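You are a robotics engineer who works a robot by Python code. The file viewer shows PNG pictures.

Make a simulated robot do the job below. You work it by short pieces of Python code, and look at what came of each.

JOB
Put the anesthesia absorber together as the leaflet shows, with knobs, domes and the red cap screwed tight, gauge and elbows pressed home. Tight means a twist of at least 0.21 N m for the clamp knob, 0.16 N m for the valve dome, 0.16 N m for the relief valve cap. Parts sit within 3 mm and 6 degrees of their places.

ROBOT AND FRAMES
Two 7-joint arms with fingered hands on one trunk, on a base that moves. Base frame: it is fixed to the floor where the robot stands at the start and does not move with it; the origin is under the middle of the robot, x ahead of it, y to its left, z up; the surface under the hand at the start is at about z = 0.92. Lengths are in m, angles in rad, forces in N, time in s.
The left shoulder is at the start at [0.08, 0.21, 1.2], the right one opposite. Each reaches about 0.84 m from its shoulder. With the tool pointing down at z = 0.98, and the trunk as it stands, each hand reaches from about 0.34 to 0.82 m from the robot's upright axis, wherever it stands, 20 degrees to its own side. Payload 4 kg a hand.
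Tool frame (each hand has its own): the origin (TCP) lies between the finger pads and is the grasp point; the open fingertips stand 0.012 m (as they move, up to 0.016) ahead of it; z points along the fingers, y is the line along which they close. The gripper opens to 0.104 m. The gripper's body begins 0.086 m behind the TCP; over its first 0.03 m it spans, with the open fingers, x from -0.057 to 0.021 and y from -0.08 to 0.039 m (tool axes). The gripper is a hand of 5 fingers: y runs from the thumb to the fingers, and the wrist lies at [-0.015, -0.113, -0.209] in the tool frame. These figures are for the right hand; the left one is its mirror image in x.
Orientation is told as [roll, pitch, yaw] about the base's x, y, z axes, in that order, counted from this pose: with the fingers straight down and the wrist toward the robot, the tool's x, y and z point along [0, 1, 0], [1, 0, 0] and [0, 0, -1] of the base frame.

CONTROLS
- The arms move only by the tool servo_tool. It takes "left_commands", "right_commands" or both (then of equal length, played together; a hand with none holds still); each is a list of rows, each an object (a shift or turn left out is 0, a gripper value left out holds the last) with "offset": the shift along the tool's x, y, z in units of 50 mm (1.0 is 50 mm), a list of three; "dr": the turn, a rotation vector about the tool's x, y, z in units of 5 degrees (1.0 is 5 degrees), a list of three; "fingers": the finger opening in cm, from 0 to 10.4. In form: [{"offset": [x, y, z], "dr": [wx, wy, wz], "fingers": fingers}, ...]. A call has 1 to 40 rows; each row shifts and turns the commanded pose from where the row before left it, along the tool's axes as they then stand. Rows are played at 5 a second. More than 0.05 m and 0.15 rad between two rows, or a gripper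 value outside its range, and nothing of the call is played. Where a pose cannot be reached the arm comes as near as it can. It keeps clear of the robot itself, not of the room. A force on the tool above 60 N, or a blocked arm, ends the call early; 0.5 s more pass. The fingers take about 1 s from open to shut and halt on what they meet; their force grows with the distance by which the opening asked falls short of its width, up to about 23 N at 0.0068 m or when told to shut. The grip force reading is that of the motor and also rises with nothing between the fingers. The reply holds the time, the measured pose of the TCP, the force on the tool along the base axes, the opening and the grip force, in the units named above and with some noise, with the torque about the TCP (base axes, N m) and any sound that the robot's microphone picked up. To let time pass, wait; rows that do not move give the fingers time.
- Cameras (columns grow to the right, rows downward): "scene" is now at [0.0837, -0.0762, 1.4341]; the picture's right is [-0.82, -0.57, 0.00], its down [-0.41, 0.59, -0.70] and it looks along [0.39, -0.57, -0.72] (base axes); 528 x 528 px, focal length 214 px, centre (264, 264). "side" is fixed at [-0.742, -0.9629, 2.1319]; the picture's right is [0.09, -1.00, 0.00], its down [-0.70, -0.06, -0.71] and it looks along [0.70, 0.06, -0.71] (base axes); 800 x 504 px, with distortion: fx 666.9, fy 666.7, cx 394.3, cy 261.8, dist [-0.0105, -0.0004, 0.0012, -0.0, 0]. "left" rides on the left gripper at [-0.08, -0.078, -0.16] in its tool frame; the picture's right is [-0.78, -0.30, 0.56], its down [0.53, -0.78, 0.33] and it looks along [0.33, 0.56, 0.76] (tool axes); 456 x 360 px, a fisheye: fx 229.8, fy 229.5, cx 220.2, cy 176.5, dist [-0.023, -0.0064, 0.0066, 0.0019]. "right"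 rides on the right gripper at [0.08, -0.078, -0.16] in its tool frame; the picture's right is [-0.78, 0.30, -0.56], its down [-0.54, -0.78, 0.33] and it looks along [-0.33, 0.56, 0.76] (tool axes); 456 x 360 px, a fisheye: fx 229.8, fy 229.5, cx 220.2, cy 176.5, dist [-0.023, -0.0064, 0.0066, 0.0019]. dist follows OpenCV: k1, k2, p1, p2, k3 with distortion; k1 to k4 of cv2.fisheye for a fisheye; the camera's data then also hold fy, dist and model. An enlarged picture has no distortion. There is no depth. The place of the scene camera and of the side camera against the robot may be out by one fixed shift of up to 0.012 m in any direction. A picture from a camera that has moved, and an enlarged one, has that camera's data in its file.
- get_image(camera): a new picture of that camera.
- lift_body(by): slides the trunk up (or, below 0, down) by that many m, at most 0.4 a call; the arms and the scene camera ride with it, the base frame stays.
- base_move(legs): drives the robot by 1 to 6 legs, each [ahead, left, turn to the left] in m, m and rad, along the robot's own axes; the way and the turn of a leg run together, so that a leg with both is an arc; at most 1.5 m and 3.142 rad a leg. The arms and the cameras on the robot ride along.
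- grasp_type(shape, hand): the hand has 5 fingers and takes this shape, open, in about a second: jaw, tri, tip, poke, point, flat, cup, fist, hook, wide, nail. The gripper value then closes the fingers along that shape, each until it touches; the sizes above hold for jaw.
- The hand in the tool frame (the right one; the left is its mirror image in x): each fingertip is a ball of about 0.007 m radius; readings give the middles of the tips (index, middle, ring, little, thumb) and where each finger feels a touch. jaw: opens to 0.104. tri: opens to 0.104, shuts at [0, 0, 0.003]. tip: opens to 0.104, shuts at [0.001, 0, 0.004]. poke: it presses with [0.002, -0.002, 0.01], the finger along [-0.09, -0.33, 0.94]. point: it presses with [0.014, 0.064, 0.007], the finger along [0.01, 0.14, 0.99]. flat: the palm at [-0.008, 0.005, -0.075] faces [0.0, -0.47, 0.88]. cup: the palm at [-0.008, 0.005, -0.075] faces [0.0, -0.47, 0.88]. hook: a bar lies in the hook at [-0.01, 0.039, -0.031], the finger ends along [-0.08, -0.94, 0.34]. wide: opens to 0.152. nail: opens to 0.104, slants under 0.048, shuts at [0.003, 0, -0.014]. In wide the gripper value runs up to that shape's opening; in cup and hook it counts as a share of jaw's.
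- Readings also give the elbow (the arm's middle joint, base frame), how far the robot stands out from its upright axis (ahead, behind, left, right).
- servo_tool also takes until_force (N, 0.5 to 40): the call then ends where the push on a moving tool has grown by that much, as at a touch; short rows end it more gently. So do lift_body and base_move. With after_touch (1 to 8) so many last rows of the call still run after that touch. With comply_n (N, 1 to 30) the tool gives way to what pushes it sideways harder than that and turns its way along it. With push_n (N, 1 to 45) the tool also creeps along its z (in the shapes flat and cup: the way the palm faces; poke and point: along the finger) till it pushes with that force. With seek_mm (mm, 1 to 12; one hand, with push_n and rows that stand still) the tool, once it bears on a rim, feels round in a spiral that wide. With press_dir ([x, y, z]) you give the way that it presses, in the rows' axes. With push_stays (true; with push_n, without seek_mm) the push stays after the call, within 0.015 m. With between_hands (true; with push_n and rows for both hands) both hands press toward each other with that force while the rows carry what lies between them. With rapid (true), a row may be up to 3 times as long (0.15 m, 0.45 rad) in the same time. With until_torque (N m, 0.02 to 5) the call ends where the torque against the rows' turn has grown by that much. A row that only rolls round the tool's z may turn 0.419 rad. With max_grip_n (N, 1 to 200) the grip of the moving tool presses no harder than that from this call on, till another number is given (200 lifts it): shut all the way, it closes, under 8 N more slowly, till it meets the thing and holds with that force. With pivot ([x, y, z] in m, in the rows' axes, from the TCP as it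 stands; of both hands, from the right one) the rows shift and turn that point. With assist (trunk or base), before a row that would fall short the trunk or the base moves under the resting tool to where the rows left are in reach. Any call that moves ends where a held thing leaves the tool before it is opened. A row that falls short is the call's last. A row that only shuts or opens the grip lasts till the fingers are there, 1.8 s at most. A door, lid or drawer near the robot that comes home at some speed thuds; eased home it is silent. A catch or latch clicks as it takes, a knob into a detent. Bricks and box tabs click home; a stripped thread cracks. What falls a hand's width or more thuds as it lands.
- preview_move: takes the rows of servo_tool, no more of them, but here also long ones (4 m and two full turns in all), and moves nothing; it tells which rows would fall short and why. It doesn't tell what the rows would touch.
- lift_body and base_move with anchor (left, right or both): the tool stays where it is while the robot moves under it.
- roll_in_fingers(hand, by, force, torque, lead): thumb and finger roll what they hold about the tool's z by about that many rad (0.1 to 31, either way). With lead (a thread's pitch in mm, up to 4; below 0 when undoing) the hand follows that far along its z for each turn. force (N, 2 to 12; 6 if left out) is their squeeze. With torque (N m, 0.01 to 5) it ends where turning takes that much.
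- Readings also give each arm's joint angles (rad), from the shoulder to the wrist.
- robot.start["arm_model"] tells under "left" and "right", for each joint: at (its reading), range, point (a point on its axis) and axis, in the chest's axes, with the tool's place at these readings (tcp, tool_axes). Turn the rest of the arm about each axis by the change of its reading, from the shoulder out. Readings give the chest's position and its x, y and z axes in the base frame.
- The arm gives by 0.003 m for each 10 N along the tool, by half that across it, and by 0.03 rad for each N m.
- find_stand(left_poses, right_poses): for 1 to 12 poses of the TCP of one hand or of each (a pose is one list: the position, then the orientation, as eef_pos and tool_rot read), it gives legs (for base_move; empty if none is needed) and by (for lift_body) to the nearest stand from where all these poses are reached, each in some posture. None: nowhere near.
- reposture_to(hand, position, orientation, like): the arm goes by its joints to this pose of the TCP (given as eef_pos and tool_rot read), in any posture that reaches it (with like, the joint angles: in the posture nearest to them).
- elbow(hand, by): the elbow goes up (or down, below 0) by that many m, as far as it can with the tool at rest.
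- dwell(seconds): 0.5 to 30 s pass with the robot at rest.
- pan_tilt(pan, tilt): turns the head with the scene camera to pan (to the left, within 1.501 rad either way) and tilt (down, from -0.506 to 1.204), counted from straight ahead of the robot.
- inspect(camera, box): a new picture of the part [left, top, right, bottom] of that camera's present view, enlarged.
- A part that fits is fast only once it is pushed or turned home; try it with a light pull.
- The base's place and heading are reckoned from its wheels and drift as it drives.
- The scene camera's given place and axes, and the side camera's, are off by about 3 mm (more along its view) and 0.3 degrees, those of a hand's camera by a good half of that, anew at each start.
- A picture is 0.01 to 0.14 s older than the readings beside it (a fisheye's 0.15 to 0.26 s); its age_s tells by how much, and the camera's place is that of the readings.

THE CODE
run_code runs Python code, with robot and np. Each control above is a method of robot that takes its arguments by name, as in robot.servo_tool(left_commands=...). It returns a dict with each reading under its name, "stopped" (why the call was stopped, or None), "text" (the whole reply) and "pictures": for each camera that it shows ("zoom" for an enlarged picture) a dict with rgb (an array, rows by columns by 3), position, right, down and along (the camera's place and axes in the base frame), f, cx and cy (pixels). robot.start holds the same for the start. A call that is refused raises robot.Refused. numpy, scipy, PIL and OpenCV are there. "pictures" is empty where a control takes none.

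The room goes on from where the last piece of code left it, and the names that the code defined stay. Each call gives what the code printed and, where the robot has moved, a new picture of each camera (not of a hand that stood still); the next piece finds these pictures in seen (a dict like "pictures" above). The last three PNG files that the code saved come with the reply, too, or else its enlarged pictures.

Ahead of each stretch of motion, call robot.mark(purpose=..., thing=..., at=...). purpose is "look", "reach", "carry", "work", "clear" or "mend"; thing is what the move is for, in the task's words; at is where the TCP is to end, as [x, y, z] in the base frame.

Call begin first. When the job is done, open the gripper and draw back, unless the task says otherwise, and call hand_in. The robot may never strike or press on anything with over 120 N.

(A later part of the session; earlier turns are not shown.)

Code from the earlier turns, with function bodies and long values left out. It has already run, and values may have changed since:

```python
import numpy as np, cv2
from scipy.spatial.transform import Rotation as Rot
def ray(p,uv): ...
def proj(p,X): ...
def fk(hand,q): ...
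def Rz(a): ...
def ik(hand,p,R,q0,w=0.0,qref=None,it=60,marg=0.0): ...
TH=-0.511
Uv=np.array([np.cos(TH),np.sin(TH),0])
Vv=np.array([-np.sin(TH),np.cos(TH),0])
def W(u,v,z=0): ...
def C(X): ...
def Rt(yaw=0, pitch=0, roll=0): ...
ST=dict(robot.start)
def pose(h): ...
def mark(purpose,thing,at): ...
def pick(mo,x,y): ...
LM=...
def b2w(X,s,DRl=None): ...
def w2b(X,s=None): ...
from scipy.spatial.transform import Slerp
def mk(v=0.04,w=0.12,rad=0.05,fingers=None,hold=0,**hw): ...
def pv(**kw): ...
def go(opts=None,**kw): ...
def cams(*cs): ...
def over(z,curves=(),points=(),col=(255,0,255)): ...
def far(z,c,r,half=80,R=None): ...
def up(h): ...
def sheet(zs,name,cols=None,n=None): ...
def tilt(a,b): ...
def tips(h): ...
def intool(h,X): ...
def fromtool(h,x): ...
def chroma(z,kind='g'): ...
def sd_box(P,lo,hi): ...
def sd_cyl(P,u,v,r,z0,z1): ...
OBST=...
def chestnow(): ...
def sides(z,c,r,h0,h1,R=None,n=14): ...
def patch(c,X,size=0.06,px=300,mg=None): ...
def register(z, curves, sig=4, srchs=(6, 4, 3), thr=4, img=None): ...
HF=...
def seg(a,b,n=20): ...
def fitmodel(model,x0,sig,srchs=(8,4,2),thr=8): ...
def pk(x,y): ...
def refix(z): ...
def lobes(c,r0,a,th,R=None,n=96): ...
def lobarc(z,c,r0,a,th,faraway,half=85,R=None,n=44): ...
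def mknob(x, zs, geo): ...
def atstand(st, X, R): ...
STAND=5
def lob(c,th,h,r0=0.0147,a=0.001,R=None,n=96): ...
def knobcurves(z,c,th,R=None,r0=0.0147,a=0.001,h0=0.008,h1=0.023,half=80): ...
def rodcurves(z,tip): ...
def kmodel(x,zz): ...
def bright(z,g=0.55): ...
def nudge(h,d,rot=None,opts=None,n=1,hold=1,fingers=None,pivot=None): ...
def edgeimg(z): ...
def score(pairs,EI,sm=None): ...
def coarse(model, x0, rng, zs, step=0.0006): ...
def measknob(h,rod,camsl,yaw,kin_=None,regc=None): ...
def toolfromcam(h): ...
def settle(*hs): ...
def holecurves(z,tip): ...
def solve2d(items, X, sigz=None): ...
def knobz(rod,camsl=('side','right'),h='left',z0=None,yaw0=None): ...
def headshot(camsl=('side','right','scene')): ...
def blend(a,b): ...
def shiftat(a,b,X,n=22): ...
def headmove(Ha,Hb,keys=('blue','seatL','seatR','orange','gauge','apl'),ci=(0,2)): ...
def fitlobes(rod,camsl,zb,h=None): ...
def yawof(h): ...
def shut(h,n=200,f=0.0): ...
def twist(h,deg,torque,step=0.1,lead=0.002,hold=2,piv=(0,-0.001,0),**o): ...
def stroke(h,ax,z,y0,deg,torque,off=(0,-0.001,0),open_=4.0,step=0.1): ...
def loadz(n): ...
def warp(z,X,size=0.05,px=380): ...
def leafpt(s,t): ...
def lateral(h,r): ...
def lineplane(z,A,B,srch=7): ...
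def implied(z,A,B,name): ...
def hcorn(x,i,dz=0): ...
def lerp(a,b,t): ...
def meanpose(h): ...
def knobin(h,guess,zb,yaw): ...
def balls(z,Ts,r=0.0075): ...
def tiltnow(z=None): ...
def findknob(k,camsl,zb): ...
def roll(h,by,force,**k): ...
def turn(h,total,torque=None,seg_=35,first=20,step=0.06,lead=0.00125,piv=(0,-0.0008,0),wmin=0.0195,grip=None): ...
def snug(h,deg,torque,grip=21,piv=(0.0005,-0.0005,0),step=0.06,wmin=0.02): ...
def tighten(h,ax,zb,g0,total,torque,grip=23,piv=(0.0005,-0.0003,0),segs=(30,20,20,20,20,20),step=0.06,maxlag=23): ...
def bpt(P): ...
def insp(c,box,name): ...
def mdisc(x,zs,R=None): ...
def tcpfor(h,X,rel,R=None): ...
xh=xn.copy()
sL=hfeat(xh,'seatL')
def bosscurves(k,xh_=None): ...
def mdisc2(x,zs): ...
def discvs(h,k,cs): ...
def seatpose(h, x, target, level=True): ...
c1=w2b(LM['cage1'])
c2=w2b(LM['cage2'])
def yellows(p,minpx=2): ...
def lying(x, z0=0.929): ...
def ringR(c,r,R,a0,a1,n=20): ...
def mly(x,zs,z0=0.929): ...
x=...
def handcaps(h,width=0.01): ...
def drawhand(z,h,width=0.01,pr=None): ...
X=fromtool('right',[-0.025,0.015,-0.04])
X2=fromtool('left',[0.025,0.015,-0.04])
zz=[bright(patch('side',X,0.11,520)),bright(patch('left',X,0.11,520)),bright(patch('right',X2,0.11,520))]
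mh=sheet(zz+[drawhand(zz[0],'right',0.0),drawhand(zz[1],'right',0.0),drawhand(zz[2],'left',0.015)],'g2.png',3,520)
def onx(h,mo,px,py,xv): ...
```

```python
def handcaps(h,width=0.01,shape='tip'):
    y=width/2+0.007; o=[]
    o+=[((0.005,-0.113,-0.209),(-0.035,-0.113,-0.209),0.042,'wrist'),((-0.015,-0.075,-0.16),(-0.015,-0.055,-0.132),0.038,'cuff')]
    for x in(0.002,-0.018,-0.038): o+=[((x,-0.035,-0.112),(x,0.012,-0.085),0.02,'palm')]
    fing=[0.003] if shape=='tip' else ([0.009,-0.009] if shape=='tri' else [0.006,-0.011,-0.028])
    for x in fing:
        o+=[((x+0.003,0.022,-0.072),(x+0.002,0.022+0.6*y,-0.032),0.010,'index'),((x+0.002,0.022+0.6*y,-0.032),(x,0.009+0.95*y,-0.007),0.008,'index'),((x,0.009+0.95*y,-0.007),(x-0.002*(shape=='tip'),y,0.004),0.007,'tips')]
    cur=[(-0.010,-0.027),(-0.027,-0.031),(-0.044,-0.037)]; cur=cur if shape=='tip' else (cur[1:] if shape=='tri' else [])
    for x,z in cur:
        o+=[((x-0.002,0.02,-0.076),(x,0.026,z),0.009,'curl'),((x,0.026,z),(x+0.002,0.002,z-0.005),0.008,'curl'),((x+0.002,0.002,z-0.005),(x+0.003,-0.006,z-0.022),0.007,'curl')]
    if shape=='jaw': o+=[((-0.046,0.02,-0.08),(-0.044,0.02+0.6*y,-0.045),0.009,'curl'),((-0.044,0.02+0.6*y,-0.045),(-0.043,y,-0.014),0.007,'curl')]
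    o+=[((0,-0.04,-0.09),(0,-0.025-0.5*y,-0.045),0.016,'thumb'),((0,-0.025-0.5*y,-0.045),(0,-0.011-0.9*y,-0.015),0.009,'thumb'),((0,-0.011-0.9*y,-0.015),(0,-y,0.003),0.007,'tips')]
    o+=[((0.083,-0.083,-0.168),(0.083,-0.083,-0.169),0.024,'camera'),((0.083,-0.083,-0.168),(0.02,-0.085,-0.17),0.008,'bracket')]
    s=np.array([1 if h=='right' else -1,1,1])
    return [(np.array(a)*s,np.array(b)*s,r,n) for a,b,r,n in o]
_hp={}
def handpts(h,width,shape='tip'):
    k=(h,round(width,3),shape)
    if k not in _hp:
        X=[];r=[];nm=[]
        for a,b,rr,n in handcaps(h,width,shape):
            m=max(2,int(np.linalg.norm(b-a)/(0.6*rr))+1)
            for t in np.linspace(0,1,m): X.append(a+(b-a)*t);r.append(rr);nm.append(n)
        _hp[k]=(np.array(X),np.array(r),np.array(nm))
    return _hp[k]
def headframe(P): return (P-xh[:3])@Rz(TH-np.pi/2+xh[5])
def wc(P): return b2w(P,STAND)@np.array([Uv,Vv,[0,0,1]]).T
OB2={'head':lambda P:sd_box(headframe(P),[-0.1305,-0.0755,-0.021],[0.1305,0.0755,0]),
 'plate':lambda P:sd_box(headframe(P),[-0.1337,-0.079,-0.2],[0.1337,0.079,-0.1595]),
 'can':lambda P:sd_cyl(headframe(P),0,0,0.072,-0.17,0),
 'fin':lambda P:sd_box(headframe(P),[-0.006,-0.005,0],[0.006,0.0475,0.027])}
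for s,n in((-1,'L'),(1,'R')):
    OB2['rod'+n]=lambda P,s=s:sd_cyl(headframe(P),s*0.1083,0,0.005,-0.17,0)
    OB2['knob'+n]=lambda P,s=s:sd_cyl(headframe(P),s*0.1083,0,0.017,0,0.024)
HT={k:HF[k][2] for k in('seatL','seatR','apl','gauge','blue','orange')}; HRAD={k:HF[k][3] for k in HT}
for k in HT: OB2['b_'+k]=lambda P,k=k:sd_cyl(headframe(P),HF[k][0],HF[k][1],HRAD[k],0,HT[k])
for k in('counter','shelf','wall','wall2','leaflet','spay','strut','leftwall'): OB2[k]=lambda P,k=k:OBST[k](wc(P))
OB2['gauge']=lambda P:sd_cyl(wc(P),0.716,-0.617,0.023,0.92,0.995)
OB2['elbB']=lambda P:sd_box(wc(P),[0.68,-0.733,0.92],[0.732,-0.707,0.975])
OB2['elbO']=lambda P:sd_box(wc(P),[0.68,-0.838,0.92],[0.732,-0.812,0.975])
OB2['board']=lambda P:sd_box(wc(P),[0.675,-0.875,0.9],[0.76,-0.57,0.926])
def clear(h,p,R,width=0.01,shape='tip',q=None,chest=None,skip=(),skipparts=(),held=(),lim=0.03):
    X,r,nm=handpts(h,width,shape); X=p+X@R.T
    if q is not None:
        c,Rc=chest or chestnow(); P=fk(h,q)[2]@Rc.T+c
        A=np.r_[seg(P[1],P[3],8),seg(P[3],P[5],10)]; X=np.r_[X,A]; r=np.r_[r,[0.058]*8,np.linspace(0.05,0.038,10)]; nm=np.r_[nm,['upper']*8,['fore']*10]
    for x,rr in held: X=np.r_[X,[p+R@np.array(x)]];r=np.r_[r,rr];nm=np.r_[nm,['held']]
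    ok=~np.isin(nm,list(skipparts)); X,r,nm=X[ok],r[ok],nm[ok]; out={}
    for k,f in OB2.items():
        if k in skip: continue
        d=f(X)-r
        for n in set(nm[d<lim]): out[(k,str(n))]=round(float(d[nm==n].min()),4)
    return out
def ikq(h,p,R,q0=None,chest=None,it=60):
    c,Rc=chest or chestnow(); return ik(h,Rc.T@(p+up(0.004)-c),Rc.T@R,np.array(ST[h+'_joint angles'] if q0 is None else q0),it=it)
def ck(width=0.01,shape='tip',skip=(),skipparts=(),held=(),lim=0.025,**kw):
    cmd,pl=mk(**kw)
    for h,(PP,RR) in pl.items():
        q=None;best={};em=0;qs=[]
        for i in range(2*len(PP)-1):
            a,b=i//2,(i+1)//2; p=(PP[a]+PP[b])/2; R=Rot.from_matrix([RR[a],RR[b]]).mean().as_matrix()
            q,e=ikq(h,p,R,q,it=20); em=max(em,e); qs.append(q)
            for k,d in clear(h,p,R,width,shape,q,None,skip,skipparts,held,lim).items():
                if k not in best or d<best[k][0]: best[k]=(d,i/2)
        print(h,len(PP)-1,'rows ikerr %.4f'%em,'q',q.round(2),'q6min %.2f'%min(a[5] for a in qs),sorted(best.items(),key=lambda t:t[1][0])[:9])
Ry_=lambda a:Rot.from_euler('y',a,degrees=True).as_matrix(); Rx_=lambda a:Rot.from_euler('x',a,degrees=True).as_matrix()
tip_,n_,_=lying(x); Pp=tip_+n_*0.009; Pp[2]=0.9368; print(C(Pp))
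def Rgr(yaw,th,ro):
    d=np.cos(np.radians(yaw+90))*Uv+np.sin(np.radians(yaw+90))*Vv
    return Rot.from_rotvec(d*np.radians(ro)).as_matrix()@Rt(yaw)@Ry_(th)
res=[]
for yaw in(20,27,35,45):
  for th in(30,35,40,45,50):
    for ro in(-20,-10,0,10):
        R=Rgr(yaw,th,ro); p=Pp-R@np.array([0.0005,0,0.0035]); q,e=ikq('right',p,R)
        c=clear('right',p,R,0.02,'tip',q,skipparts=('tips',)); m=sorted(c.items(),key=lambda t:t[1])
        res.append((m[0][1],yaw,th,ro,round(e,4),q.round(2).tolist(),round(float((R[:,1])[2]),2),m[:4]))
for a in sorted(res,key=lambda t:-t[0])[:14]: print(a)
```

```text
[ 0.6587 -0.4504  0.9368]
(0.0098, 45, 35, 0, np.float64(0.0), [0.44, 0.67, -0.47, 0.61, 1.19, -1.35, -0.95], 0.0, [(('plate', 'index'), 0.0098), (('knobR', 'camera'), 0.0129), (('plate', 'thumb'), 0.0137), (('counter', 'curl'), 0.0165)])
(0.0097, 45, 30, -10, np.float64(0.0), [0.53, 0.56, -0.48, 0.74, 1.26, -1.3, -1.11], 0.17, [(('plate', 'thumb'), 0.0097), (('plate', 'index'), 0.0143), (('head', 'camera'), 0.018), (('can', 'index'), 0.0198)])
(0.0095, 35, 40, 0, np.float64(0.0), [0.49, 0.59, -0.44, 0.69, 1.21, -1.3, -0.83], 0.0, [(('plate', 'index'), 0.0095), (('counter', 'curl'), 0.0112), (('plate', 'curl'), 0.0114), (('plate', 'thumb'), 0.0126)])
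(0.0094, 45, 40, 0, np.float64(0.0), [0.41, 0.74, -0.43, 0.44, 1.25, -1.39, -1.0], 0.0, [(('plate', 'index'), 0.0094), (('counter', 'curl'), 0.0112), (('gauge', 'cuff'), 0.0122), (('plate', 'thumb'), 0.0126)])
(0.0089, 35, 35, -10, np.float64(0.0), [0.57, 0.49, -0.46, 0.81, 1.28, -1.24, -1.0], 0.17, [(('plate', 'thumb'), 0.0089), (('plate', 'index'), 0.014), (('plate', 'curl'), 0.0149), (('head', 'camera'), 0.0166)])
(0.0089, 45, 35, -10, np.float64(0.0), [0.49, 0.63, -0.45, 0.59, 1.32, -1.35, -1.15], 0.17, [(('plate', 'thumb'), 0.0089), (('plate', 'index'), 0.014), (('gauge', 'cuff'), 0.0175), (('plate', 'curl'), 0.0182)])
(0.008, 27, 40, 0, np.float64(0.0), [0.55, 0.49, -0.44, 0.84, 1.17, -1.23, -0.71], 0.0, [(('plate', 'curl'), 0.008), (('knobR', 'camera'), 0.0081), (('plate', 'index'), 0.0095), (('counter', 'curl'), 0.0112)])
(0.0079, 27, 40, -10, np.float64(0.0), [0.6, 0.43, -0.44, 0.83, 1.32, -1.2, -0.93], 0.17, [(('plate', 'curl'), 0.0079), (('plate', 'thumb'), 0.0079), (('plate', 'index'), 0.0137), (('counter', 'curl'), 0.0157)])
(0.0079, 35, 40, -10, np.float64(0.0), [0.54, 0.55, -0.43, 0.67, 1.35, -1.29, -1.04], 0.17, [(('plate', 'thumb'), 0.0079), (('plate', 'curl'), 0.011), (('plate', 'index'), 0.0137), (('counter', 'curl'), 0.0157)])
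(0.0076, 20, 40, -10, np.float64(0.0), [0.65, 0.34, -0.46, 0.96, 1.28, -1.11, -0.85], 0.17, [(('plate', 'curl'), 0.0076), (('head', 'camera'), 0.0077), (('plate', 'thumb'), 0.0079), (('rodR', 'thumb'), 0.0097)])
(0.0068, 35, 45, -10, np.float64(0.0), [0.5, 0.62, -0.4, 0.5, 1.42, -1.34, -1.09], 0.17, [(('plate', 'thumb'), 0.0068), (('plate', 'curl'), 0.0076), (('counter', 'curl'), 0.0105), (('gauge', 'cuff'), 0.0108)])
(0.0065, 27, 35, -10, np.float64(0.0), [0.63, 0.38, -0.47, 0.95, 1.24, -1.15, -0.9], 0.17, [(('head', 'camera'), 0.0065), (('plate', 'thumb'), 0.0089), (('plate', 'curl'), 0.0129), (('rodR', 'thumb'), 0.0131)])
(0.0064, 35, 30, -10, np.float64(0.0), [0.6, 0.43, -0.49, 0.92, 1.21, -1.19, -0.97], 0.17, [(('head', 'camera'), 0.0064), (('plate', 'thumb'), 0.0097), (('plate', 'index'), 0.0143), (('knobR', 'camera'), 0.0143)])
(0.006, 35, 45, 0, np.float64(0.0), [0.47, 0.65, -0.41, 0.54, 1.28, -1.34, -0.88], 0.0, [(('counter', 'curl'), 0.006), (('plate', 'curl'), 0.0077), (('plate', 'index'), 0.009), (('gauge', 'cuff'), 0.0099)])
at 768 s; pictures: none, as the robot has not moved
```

```python
print([ (round(j['range'][0],2),round(j['range'][1],2)) for j in robot.start['arm_model']['right']['joints']] if 'joints' in robot.start['arm_model']['right'] else robot.start['arm_model']['right'])
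Rp=Rgr(35,40,-4); pp=Pp-Rp@np.array([0.0005,0,0.0035]); qp,e=ikq('right',pp,Rp); print(qp.round(2),e,sorted(clear('right',pp,Rp,0.02,'tip',qp).items(),key=lambda t:t[1])[:8])
ntool=Rp.T@n_; print('n in tool',ntool)
res=[]
rng=np.random.default_rng(0)
for (u,v) in[(0.58,-0.60),(0.60,-0.58),(0.56,-0.64)]:
  for yaw in range(-60,91,15):
    for th in(-40,-50,-60):
      for ro in(-15,0,15):
        R=Rt(yaw)@Rx_(ro)@Ry_(th); nn=R@ntool; ang=np.degrees(np.arccos(-nn[2]))
        if ang>33: continue
        p=W(u,v,0.919+0.0135*np.sin(np.radians(ang))+0.013*np.cos(np.radians(ang)))-R@np.array([0,0,0.0035])
        q,e=ikq('right',p,R,qp,it=80)
        if e>0.001: continue
        c=clear('right',p,R,0.02,'tip',q,skipparts=('tips','index')); m=sorted(c.items(),key=lambda t:t[1])
        if m and m[0][1]<0.008: continue
        res.append((round(np.degrees(Rot.from_matrix(Rp.T@R).magnitude())),u,v,yaw,th,ro,round(ang),q.round(2).tolist(),m[:3]))
for a in sorted(res,key=lambda t:t[0])[:16]: print(a)
```

```text
{'at': [1.47166, 1.35595, -0.48904, 1.74062, 1.39399, -2.01324, 0.02758], 'range': [[-1.8675, 1.8675], [-1.15192, 2.16421], [-2.56563, 2.56563], [0.03491, 2.56563], [-2.86234, 2.86234], [-2.00713, 2.00713], [-3.00197, 3.00197]], 'point': [[0.0771, -0.2076, 0.0707], [0.0772, -0.2077, 0.0007], [0.086, -0.2953, -0.0183], [0.0967, -0.4967, -0.0799], [0.1374, -0.4745, 0.0065], [0.2314, -0.4689, 0.1874], [0.2737, -0.469, 0.1317]], 'axis': [[0.0023, -0.0019, -1.0], [-0.9951, -0.0991, -0.0021], [0.0973, -0.9726, -0.2111], [-0.8696, -0.1862, 0.4574], [0.4607, 0.0274, 0.8871], [0.022, -0.9996, 0.0194], [0.6046, -0.0022, -0.7965]], 'slides': [False, False, False, False, False, False, False], 'tcp': [0.3456, -0.4545, -0.0214], 'tool_axes': [[0.0, 1.0, -0.0028], [1.0, 0.0, 0.0035], [0.0035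, -0.0028, -1.0]]}
[ 0.51  0.57 -0.44  0.69  1.26 -1.3  -0.91] 4.11528089566047e-08 [(('plate', 'tips'), -0.0003), (('counter', 'tips'), 0.0097), (('plate', 'thumb'), 0.0108), (('plate', 'index'), 0.0112), (('plate', 'curl'), 0.0113), (('counter', 'curl'), 0.013), (('gauge', 'palm'), 0.019), (('can', 'tips'), 0.0192)]
n in tool [0.9497 0.1504 0.2748]
(90, 0.58, -0.6, 30, -50, 0, 25, [0.83, -0.41, -0.45, 1.62, -0.02, -0.23, -1.29], [(('counter', 'thumb'), 0.0204), (('head', 'cuff'), 0.0289)])
(90, 0.58, -0.6, 45, -50, 0, 25, [0.74, -0.38, -0.23, 1.63, 0.87, -0.47, -2.24], [(('counter', 'thumb'), 0.0204)])
(90, 0.6, -0.58, 45, -50, 0, 25, [0.7, -0.33, -0.31, 1.6, 0.69, -0.39, -2.03], [(('counter', 'thumb'), 0.0204), (('head', 'cuff'), 0.0274)])
(90, 0.56, -0.64, 30, -50, 0, 25, [0.71, -0.4, -0.22, 1.65, 0.45, -0.27, -1.72], [(('counter', 'thumb'), 0.0204)])
(90, 0.56, -0.64, 45, -50, 0, 25, [0.93, -0.37, -0.18, 1.64, 1.0, -0.66, -2.46], [(('counter', 'thumb'), 0.0204)])
(91, 0.56, -0.64, 15, -50, 15, 24, [0.89, -0.27, -0.66, 1.61, -0.78, -0.7, -0.51], [(('head', 'cuff'), 0.0132), (('counter', 'thumb'), 0.0267), (('counter', 'curl'), 0.028)])
(91, 0.56, -0.64, 30, -50, 15, 24, [0.94, -0.36, -0.51, 1.68, -0.24, -0.5, -1.27], [(('counter', 'thumb'), 0.0267), (('counter', 'curl'), 0.028)])
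(92, 0.58, -0.6, 60, -50, 0, 25, [1.01, -0.31, -0.27, 1.59, 1.01, -0.9, -2.6], [(('counter', 'thumb'), 0.0204)])
(92, 0.6, -0.58, 60, -50, 0, 25, [0.95, -0.29, -0.33, 1.57, 0.97, -0.79, -2.51], [(('counter', 'thumb'), 0.0204)])
(92, 0.56, -0.64, 15, -50, 0, 25, [1.13, -0.47, -0.61, 1.61, -0.65, -0.22, -0.68], [(('counter', 'thumb'), 0.0204)])
(92, 0.56, -0.64, 60, -50, 0, 25, [1.14, -0.27, -0.22, 1.57, 1.03, -1.06, -2.68], [(('counter', 'thumb'), 0.0204)])
(93, 0.58, -0.6, 45, -50, 15, 24, [0.87, -0.35, -0.47, 1.68, 0.13, -0.53, -1.73], [(('head', 'cuff'), 0.0236), (('counter', 'thumb'), 0.0267), (('counter', 'curl'), 0.028)])
(93, 0.56, -0.64, 45, -50, 15, 24, [0.93, -0.37, -0.35, 1.7, 0.4, -0.6, -2.05], [(('counter', 'thumb'), 0.0267), (('counter', 'curl'), 0.028)])
(95, 0.58, -0.6, 75, -50, 0, 25, [1.13, -0.17, -0.3, 1.5, 1.02, -1.22, -2.74], [(('counter', 'thumb'), 0.0204)])
(95, 0.6, -0.58, 75, -50, 0, 25, [1.07, -0.17, -0.35, 1.49, 1.02, -1.12, -2.68], [(('counter', 'thumb'), 0.0204)])
(95, 0.56, -0.64, 75, -50, 0, 25, [1.23, -0.12, -0.25, 1.46, 1.03, -1.35, -2.8], [(('counter', 'thumb'), 0.0204)])
at 768 s; pictures: none, as the robot has not moved
```

```python
import time as _t
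def search(h,X,yaws,ths,ros,width,shape='tip',chest=None,top=8,q0=None,rel=(0,0,0.0035),skip=(),held=()):
    res=[]
    for yaw in yaws:
        for th in ths:
            for ro in ros:
                R=Rt(yaw)@Rx_(ro)@Ry_(th); p=X-R@np.array(rel)
                c=clear(h,p,R,width,shape,None,skipparts=('tips',),lim=0.06,skip=('counter',)+tuple(skip),held=held)
                if c and min(c.values())<0.004: continue
                q,e=ikq(h,p,R,q0,chest,it=60)
                if e>0.001: continue
                c=clear(h,p,R,width,shape,q,chest,skipparts=('tips',),lim=0.06,skip=('counter',)+tuple(skip),held=held); m=sorted(c.items(),key=lambda t:t[1]) or [(None,0.06)]
                res.append((m[0][1],yaw,th,ro,q.round(2).tolist(),m[:3]))
    for a in sorted(res,key=lambda t:-t[0])[:top]: print('  ',a)
    return res
t0=_t.time()
for nm,c_ in(('cage1',c1),('cage2',c2)):
    print(nm,'left'); search('left',c_-up(0.006),range(-90,61,15),(-30,-20,-10,0,10,20,30),(-10,0,10),0.045,top=6)
    print(nm,'right'); search('right',c_-up(0.006),range(0,121,15),(-30,-20,-10,0,10,20,30),(-10,0,10),0.045,top=4)
print(_t.time()-t0)
```

```text
cage1 left
   (0.0103, 15, 0, 10, [-0.15, 0.56, -0.23, 0.97, -0.15, -1.12, 0.63], [(('head', 'camera'), 0.0103), (('leaflet', 'wrist'), 0.0108), (('head', 'cuff'), 0.0121)])
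   (0.0087, 45, 20, 10, [-0.39, 1.0, -0.23, 0.19, -0.37, -1.33, 1.22], [(('head', 'cuff'), 0.0087), (('plate', 'thumb'), 0.0314), (('head', 'palm'), 0.0318)])
   (0.0077, -45, 30, -10, [0.06, 0.22, -0.35, 1.22, 0.15, -0.47, -0.74], [(('leaflet', 'cuff'), 0.0077), (('head', 'camera'), 0.0174), (('strut', 'cuff'), 0.0184)])
   (0.0057, 30, -10, 10, [-0.15, 0.49, -0.18, 1.04, -0.17, -1.09, 0.93], [(('leaflet', 'cuff'), 0.0057), (('strut', 'palm'), 0.0114), (('strut', 'curl'), 0.0117)])
   (0.004, 60, 10, 10, [-0.35, 0.9, -0.16, 0.41, -0.37, -1.4, 1.45], [(('head', 'cuff'), 0.004), (('strut', 'curl'), 0.0139), (('head', 'palm'), 0.0283)])
cage1 right
   (0.0094, 45, 10, 10, [-0.33, 0.99, -0.64, 0.27, 0.91, -0.81, -0.36], [(('head', 'cuff'), 0.0094), (('head', 'bracket'), 0.0284), (('plate', 'thumb'), 0.0314)])
   (0.0075, 15, -20, -10, [-0.51, 0.8, -0.87, 0.55, -0.34, -0.98, 1.12], [(('leaflet', 'camera'), 0.0075), (('b_blue', 'fore'), 0.0091), (('leaflet', 'cuff'), 0.0124)])
   (0.0073, 45, -30, 10, [-0.47, 0.88, -0.9, 0.51, 0.05, -0.87, 0.25], [(('leaflet', 'cuff'), 0.0073), (('strut', 'palm'), 0.0103), (('strut', 'cuff'), 0.0151)])
   (0.0054, 45, -20, 10, [-0.4, 0.89, -0.86, 0.53, 0.24, -0.84, 0.14], [(('head', 'cuff'), 0.0054), (('knobL', 'fore'), 0.0184), (('leaflet', 'camera'), 0.0189)])
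cage2 left
   (0.0151, 30, 10, 10, [-0.46, 1.08, -0.26, 0.08, -0.29, -1.06, 1.14], [(('head', 'cuff'), 0.0151), (('b_gauge', 'cuff'), 0.0289), (('spay', 'thumb'), 0.0323)])
   (0.0084, 15, 10, 10, [-0.4, 0.92, -0.3, 0.38, -0.24, -1.07, 0.85], [(('head', 'cuff'), 0.0084), (('b_gauge', 'cuff'), 0.0229), (('b_gauge', 'wrist'), 0.0293)])
   (0.007, -15, 0, 10, [-0.22, 0.77, -0.29, 0.64, 0.15, -0.92, 0.11], [(('head', 'camera'), 0.007), (('head', 'cuff'), 0.0106), (('can', 'camera'), 0.0112)])
   (0.0064, 45, 0, 10, [-0.42, 0.94, -0.2, 0.34, -0.32, -1.16, 1.41], [(('head', 'cuff'), 0.0064), (('b_gauge', 'cuff'), 0.0215), (('b_gauge', 'wrist'), 0.0255)])
   (0.0053, 0, -10, 10, [-0.2, 0.72, -0.23, 0.7, 0.14, -0.91, 0.38], [(('head', 'cuff'), 0.0053), (('leaflet', 'wrist'), 0.0131), (('head', 'camera'), 0.0277)])
   (0.0053, 0, 0, 10, [-0.26, 0.77, -0.27, 0.64, -0.02, -0.97, 0.47], [(('head', 'cuff'), 0.0053), (('head', 'camera'), 0.0166), (('can', 'camera'), 0.02)])
cage2 right
   (0.0189, 45, 10, 10, [-0.22, 1.04, -0.57, 0.16, 0.97, -0.84, -0.61], [(('head', 'camera'), 0.0189), (('spay', 'curl'), 0.0211), (('spay', 'thumb'), 0.0257)])
   (0.0129, 30, 10, 10, [-0.15, 0.91, -0.62, 0.43, 0.74, -0.82, -0.12], [(('spay', 'curl'), 0.0129), (('head', 'camera'), 0.02), (('fin', 'fore'), 0.0229)])
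   (0.0104, 45, 20, 0, [-0.13, 0.98, -0.49, 0.15, 1.27, -0.84, -0.9], [(('spay', 'curl'), 0.0104), (('b_gauge', 'camera'), 0.0113), (('head', 'camera'), 0.0131)])
   (0.0102, 30, 0, 10, [-0.19, 0.89, -0.69, 0.5, 0.52, -0.84, 0.03], [(('head', 'camera'), 0.0102), (('head', 'cuff'), 0.0156), (('head', 'bracket'), 0.023)])
14.126052618026733
at 768 s; pictures: none, as the robot has not moved
```

```python
settle('left','right'); pl_,pr_=pose('left'),pose('right')
pre=pp+W(0.012,-0.022,0.016)
L=[(pl_[0]+up(0.045),pl_[1]),(W(0.50,-0.20,1.16),Rt(-30))]
R=[(W(0.575,-0.60,1.11),Rgr(30,10,0)),(W(0.635,-0.555,1.0),Rgr(32,33,-4)),(pre,Rp)]
ck(left=L,width=0.016,lim=0.02); ck(right=R+[(pp,Rp)],width=0.022,skipparts=('tips',),lim=0.025)
pv(left=L,right=R);
```

```text
left 7 rows ikerr 0.0000 q [ 0.02  0.14 -0.23  2.3   0.25 -1.82 -0.22] q6min -1.82 [(('b_seatL', 'tips'), (0.0015, 0.0)), (('b_seatL', 'index'), (0.0121, 0.0)), (('head', 'tips'), (0.013, 0.0)), (('can', 'tips'), (0.013, 0.0)), (('fin', 'index'), (0.0158, 0.0)), (('fin', 'tips'), (0.0168, 0.0)), (('b_seatL', 'thumb'), (0.0172, 0.0))]
right 12 rows ikerr 0.0000 q [ 0.47  0.56 -0.33  0.69  1.2  -1.32 -0.92] q6min -1.82 [(('gauge', 'palm'), (0.0039, 10.0)), (('plate', 'thumb'), (0.0107, 12.0)), (('gauge', 'curl'), (0.011, 9.0)), (('plate', 'index'), (0.0113, 12.0)), (('plate', 'curl'), (0.0113, 12.0)), (('counter', 'curl'), (0.013, 12.0)), (('gauge', 'cuff'), (0.0182, 11.0)), (('counter', 'thumb'), (0.0207, 12.0)), (('knobR', 'camera'), (0.0209, 12.0))]
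11 rows: every row is in reach
left fingertips at the last pose, as now bent (base frame): [[0.345, -0.43, 1.154], [0.343, -0.41, 1.205], [0.355, -0.399, 1.214], [0.364, -0.393, 1.22], [0.331, -0.407, 1.156]]
right fingertips at the last pose, as now bent (base frame): [[0.348, -0.742, 0.956], [0.354, -0.783, 0.988], [0.351, -0.8, 0.982], [0.351, -0.813, 0.981], [0.359, -0.748, 0.951]]
at 768 s; pictures: scene, side
```

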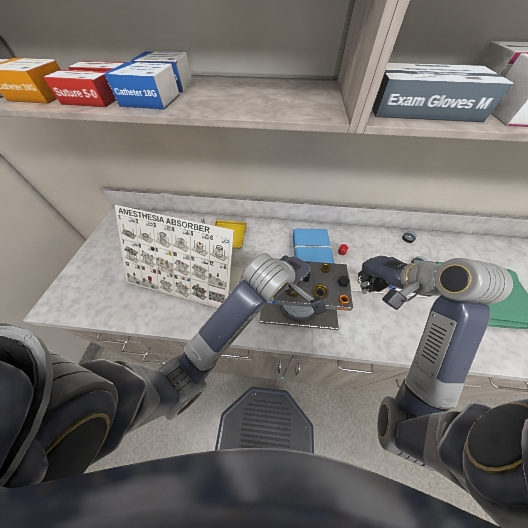

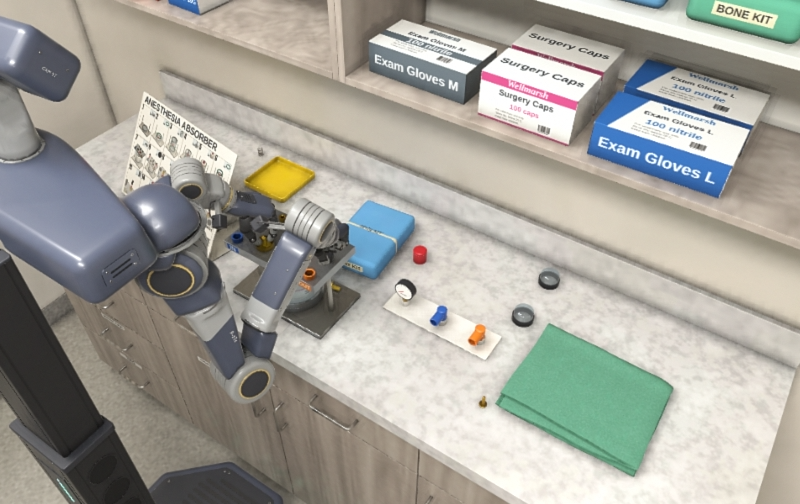

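```python
pre=pp+W(0.002,-0.018,0.02)
R=[(W(0.57,-0.59,1.11),Rgr(30,10,0)),(W(0.635,-0.525,1.005),Rgr(32,33,-4)),(pre,Rp)]
ck(right=R+[(pp,Rp)],width=0.022,skipparts=('tips',),lim=0.025,v=0.02,w=0.06)
R=[(W(0.57,-0.59,1.11),Rgr(30,10,0)),(W(0.63,-0.535,0.995),Rgr(30,30,-4)),(pre,Rp)]
ck(right=R+[(pp,Rp)],width=0.022,skipparts=('tips',),lim=0.025,v=0.02,w=0.06)
ck(right=R,width=0.022,lim=0.025,v=0.02,w=0.06)
```

```text
right 19 rows ikerr 0.0000 q [ 0.48  0.56 -0.35  0.69  1.21 -1.32 -0.92] q6min -1.82 [(('plate', 'thumb'), (0.0107, 19.0)), (('plate', 'curl'), (0.0113, 19.0)), (('plate', 'index'), (0.0113, 19.0)), (('counter', 'curl'), (0.013, 19.0)), (('gauge', 'palm'), (0.0138, 17.0)), (('head', 'palm'), (0.0156, 15.0)), (('head', 'index'), (0.0192, 14.5)), (('gauge', 'cuff'), (0.0207, 19.0)), (('counter', 'thumb'), (0.0207, 19.0))]
right 19 rows ikerr 0.0000 q [ 0.48  0.56 -0.35  0.69  1.21 -1.31 -0.92] q6min -1.82 [(('plate', 'thumb'), (0.0107, 19.0)), (('plate', 'curl'), (0.0113, 19.0)), (('plate', 'index'), (0.0113, 19.0)), (('counter', 'curl'), (0.013, 19.0)), (('gauge', 'palm'), (0.0138, 17.0)), (('head', 'palm'), (0.019, 15.5)), (('gauge', 'cuff'), (0.0207, 19.0)), (('counter', 'thumb'), (0.0207, 19.0)), (('knobR', 'camera'), (0.0209, 19.0))]
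right 18 rows ikerr 0.0000 q [ 0.53  0.58 -0.35  0.74  1.19 -1.38 -0.88] q6min -1.82 [(('gauge', 'palm'), (0.0128, 18.0)), (('head', 'palm'), (0.0189, 15.5)), (('plate', 'tips'), (0.0196, 18.0)), (('gauge', 'curl'), (0.0225, 15.0)), (('rodR', 'tips'), (0.0245, 15.5))]
at 768 s; pictures: none, as the robot has not moved
```

```python
mark('mend','fallen yellow valve disc',pre)
r=go({'max_grip_n':3},left=L,right=R,v=0.025,w=0.08,fingers={'right':2.2},hold=3)
settle('left','right'); cams()
zs=[patch(c,Pp,0.10,450) for c in('right','side')]
sheet([over(bright(z),[P for _,P in mly(x,[z])]) for z in zs]+[bright(patch(c,sL,0.06,450)) for c in('left','scene','side')],'g2.png',3,450);
```

```text
t=771.5 stopped=None
 left uvz=[ 0.4993 -0.1995  1.1585] rpy=[  0.2   0.1 -30. ] w=0.0153 gf=0.1 F=[0.0, 0.6, 0.3] T=[0.0, 0.01, 0.01] q=[ 0.02  0.11 -0.22  2.32  0.24 -1.8  -0.23] el=[ 0.225 -0.095  1.128]
 right uvz=[ 0.6622 -0.4714  0.9576] rpy=[40.  -4.2 34.7] w=0.0211 gf=0.0 F=[-0.3, 0.0, -0.3] T=[0.03, 0.04, 0.0] q=[ 0.51  0.57 -0.32  0.73  1.18 -1.37 -0.9 ] el=[ 0.355 -0.593  1.166]
 | left_mean force: [-0.18, -0.3, 0.04]
 | right_mean force: [-0.12, 0.14, 0.13]
 | left joints allow a turn about the tool's z of: [3.84, -0.873]
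 | right joints allow a turn about the tool's z of: [2.618, -0.349]
   left err uvz mm [-0.7  0.5 -1.5] deg [ 0.18 -0.04  0.03]
   right err uvz mm [ 0.2 -0.7 -1.6] deg [ 0.15 -0.12 -0.33]
at 772 s; pictures: scene, right, left, side, g2.png
```

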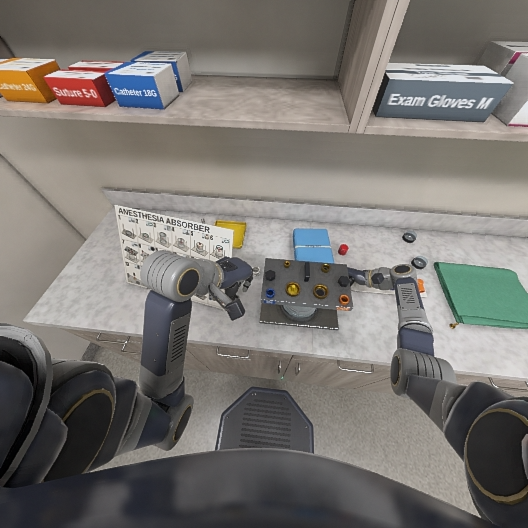

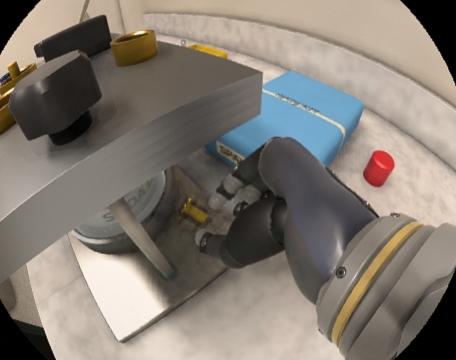

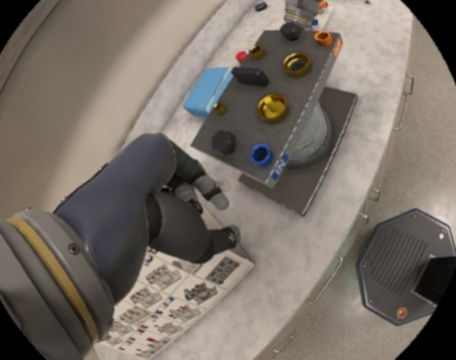

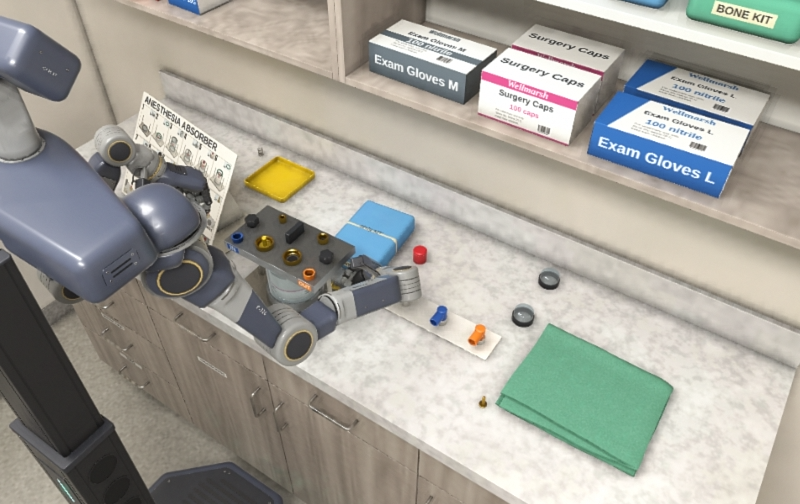

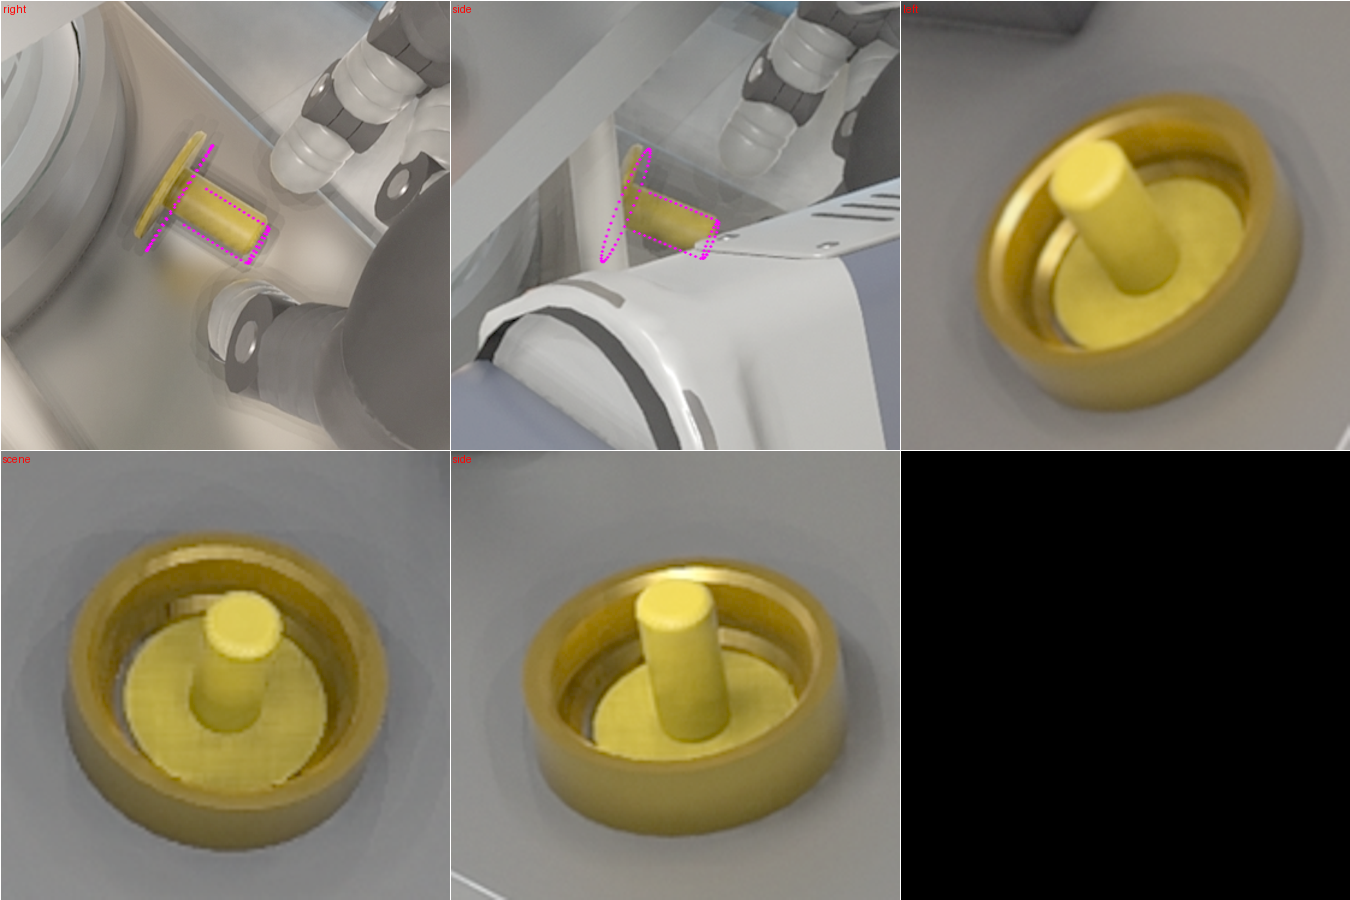

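```python
zr=patch('right',Pp,0.06,450)
def mly2(x,zs):
    tip,n,R=lying(x); o=[]
    for z in zs:
        o+=[(z,P) for P in sides(z,tip,0.0046,-0.018,-0.002,R)]+[(z,ringR(tip+n*0.0003,0.004,R,0,360,24)),(z,ringR(tip+n*x[3],0.0135,R,0,360,50))]
    return o
x4,q=fitmodel(lambda x:mly2(x,[chroma(zr,'y')]),np.r_[x[:2]+W(0.001,0.002,0)[:2],x[2],0.0228],[0.004,0.004,0.1,0.002],srchs=(16,10,5,3),thr=4)
tip_,n_,_=lying(x4); print(C(tip_),np.degrees(x4[2]),x4[3],q)
zl=patch('left',sL,0.06,450); zc=patch('scene',sL,0.06,450); zd=patch('side',sL,0.06,450)
zs=[register(z,bosscurves('seatL'),sig=8,srchs=(12,6,3)) for z in(zl,zc,zd)]
def mdin(x,zs):
    R=tilt(x[3],x[4]); n=R[:,2]; c=x[:3]; o=[]
    for z in zs: o+=[(z,far(z,c+n*0.0015,0.0135,100,R)),(z,far(z,c+n*0.0218,0.0042,80,R))]+[(z,P) for P in sides(z,c,0.00455,0.004,0.020,R)]
    return o
xi,q=fitmodel(lambda x:mdin(x,zs),np.r_[sL-up(0.0115),0,0],[0.002,0.002,0.002,0.1,0.1],srchs=(10,6,3))
print('left disc',C(xi[:3]-sL)*1000,np.degrees(xi[3:]),q)
sheet([over(bright(zr),[P for _,P in mly2(x4,[zr])])]+[over(bright(z),[P for _,P in mdin(xi,[z])]) for z in zs],'g2.png',2,450);
print(ST['right_fingertips'])
```

```text
[ 0.6635 -0.4556  0.9329] 118.68026539721329 0.0224069380364635 (87, 0.57)
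  shift left [6.1 6.1] (63, 0.3)
  shift scene [  3.6 -13.1] (97, 0.46)
  shift side [-1.9  1. ] (60, 0.41)
left disc [  0.8516  -0.5385 -11.0872] [0.6395 0.7968] (169, 0.86)
[[0.0001, 0.0168, 0.0041], [-0.0087, -0.0034, -0.0481], [-0.0256, -0.0082, -0.0553], [-0.0364, -0.0087, -0.062], [0.0008, -0.019, 0.0029]]
at 772 s; pictures: g2.png
```

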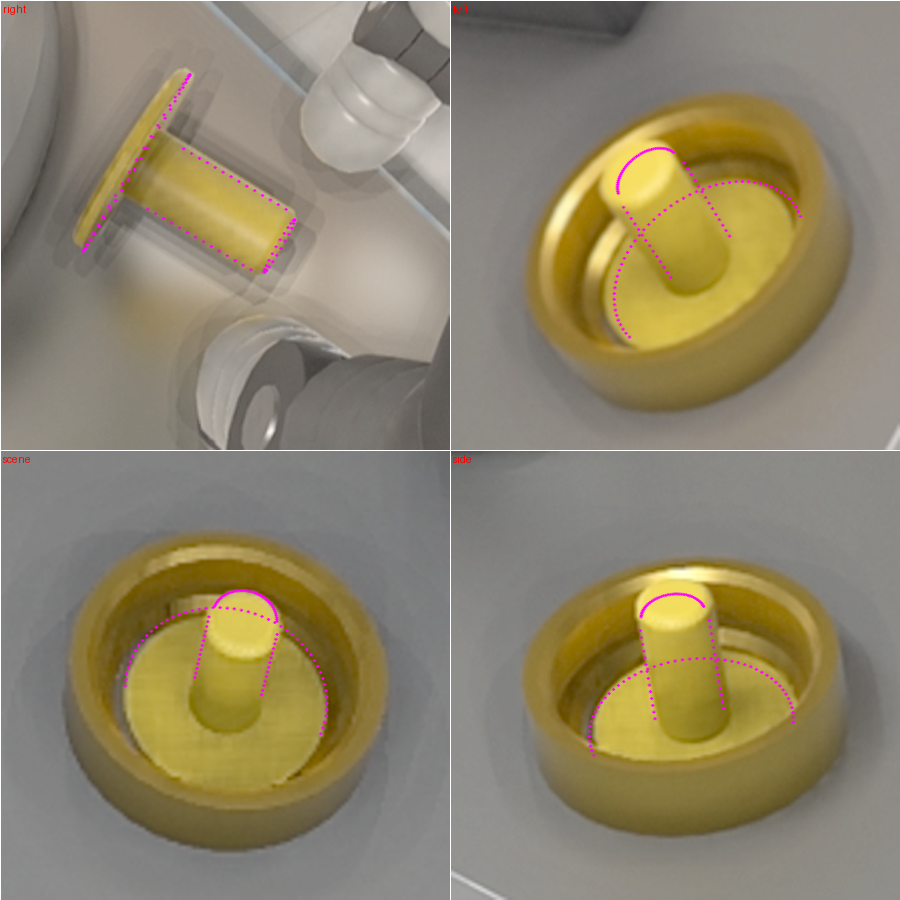

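```python
Pp=tip_+n_*0.0095; print(C(Pp))
Rp=Rgr(32,40,-2); pp=Pp-Rp@np.array([0.0005,-0.0007,0.0036]); ntool=Rp.T@n_; print(ntool)
qp,e=ikq('right',pp,Rp); print(qp.round(2),sorted(clear('right',pp,Rp,0.022,'tip',qp).items(),key=lambda t:t[1])[:8])
Re=Rt(35)@Rx_(10)@Ry_(-45); nn=Re@ntool; ang=np.arccos(-nn[2]); print('tilt at release',np.degrees(ang))
Pe=W(0.575,-0.655,0.919+0.0135*np.sin(ang)+0.0135*np.cos(ang)+0.0015); pe=Pe-Re@np.array([0.0005,-0.0007,0.0036]); print(C(pe))
def mid(Ra,Rb,t): return Slerp([0,1],Rot.from_matrix([Ra,Rb]))(t).as_matrix()
WP=[(pp+W(0.0,-0.012,0.018),Rp),(W(0.635,-0.535,0.965),mid(Rp,Re,0.08)),(W(0.585,-0.62,0.965),mid(Rp,Re,0.6)),(pe+up(0.015),Re),(pe,Re)]
ck(right=[(pp,Rp)]+WP,width=0.009,skipparts=('tips',),held=[(np.array([0,0,0.0036])+ntool*0.012,0.0135)],v=0.02,w=0.06,rad=0.02,lim=0.03)
pv(right=[(pp,Rp)]+WP,v=0.035,w=0.13,rad=0.02);
```

```text
[ 0.6593 -0.448   0.9368]
[0.9596 0.0671 0.2734]
[ 0.47  0.53 -0.33  0.75  1.16 -1.29 -0.83] [(('plate', 'tips'), 0.0003), (('counter', 'tips'), 0.0103), (('plate', 'curl'), 0.0107), (('plate', 'index'), 0.0107), (('plate', 'thumb'), 0.0118), (('counter', 'curl'), 0.0122), (('knobR', 'camera'), 0.0126), (('can', 'tips'), 0.0166)]
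tilt at release 29.513153952411987
[ 0.5747 -0.6525  0.9416]
right 32 rows ikerr 0.0000 q [ 0.88 -0.27 -0.37  1.67  0.2  -0.61 -1.58] q6min -1.47 [(('counter', 'held'), (-0.0038, 32.0)), (('gauge', 'palm'), (0.0055, 6.0)), (('gauge', 'curl'), (0.0058, 6.5)), (('plate', 'held'), (0.0059, 2.0)), (('can', 'held'), (0.0062, 2.0)), (('counter', 'index'), (0.014, 32.0)), (('plate', 'index'), (0.0175, 2.0)), (('plate', 'curl'), (0.0175, 2.0)), (('rodR', 'held'), (0.0185, 5.5))]
17 rows: every row is in reach
right fingertips at the last pose, as now bent (base frame): [[0.198, -0.851, 0.936], [0.182, -0.822, 0.981], [0.181, -0.827, 1.0], [0.184, -0.831, 1.011], [0.163, -0.854, 0.943]]
at 772 s; pictures: scene, side
```

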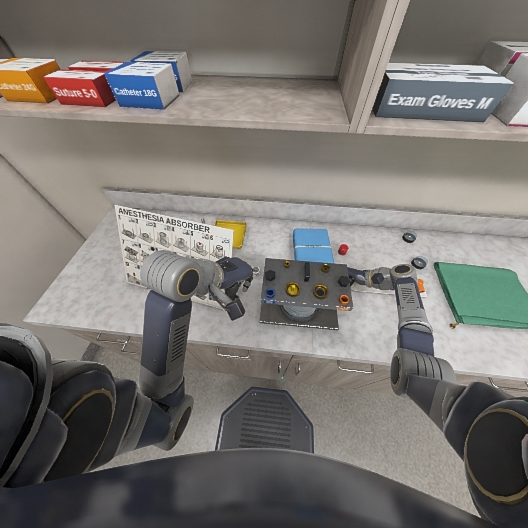

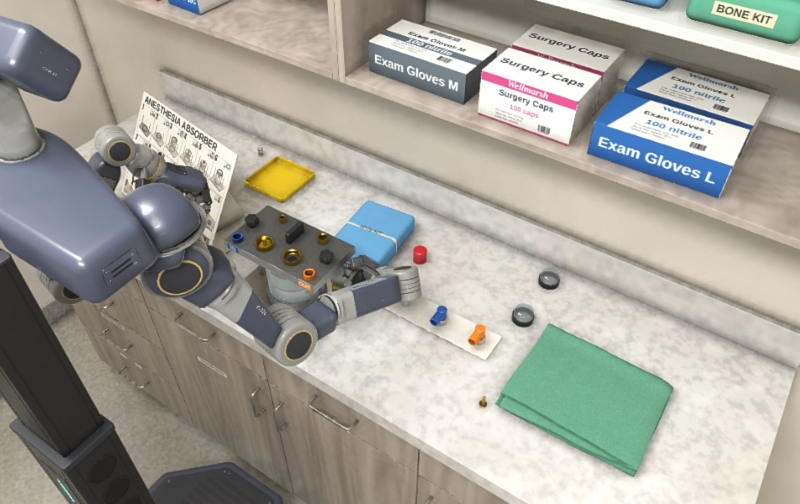

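```python
mark('mend','fallen yellow valve disc',pp)
r=go({'until_force':1.5},right=[(pp+W(0.001,-0.002,0.005),Rp),(pp-up(0.0003),Rp)],v=0.006,w=0.05,rad=0.004,hold=3)
settle('right'); cams()
Tp=tips('right')[[0,4]]; print(C(Tp[0]),C(Tp[1]))
zr=patch('right',Pp,0.06,450); zd=patch('side',Pp,0.06,450)
x5,q=fitmodel(lambda x:mly2(x,[chroma(zr,'y')]),x4,[0.002,0.002,0.05,0.0005],srchs=(8,5,3),thr=4)
t5,n5,_=lying(x5); print(C(t5),np.degrees(x5[2]),q,'pinch at',np.dot(Tp.mean(0)-t5,n5),intool('right',t5+n5*0.0095))
sheet([over(bright(zr),[P for _,P in mly2(x5,[zr])]),bright(zd)],'g2.png',2,450);
```

```text
t=773.5 stopped=stopped in row 7 (right hand): the force on the tool changed by as much as was asked; the commanded pose now lies on the row's line, as far along as the tool got
 right uvz=[ 0.6604 -0.4532  0.945 ] rpy=[40.  -2.  32.7] w=0.021 gf=0.1 F=[-0.1, 0.1, -0.2] T=[0.01, -0.01, -0.01] q=[ 0.47  0.54 -0.33  0.76  1.15 -1.31 -0.83] el=[ 0.35  -0.585  1.163]
 | right joints allow a turn about the tool's z of: [2.443, -0.524]
   right err uvz mm [-0.8 -3.2  6. ] deg [-0.   -0.01  0.66]
[ 0.6751 -0.4411  0.9444] [ 0.6451 -0.4607  0.9445]
[ 0.6632 -0.4554  0.9329] 115.89492888307244 (75, 0.67) pinch at 0.009616082140453801 [-0.002  -0.0002  0.0114]
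at 774 s; pictures: scene, right, side, g2.png
```

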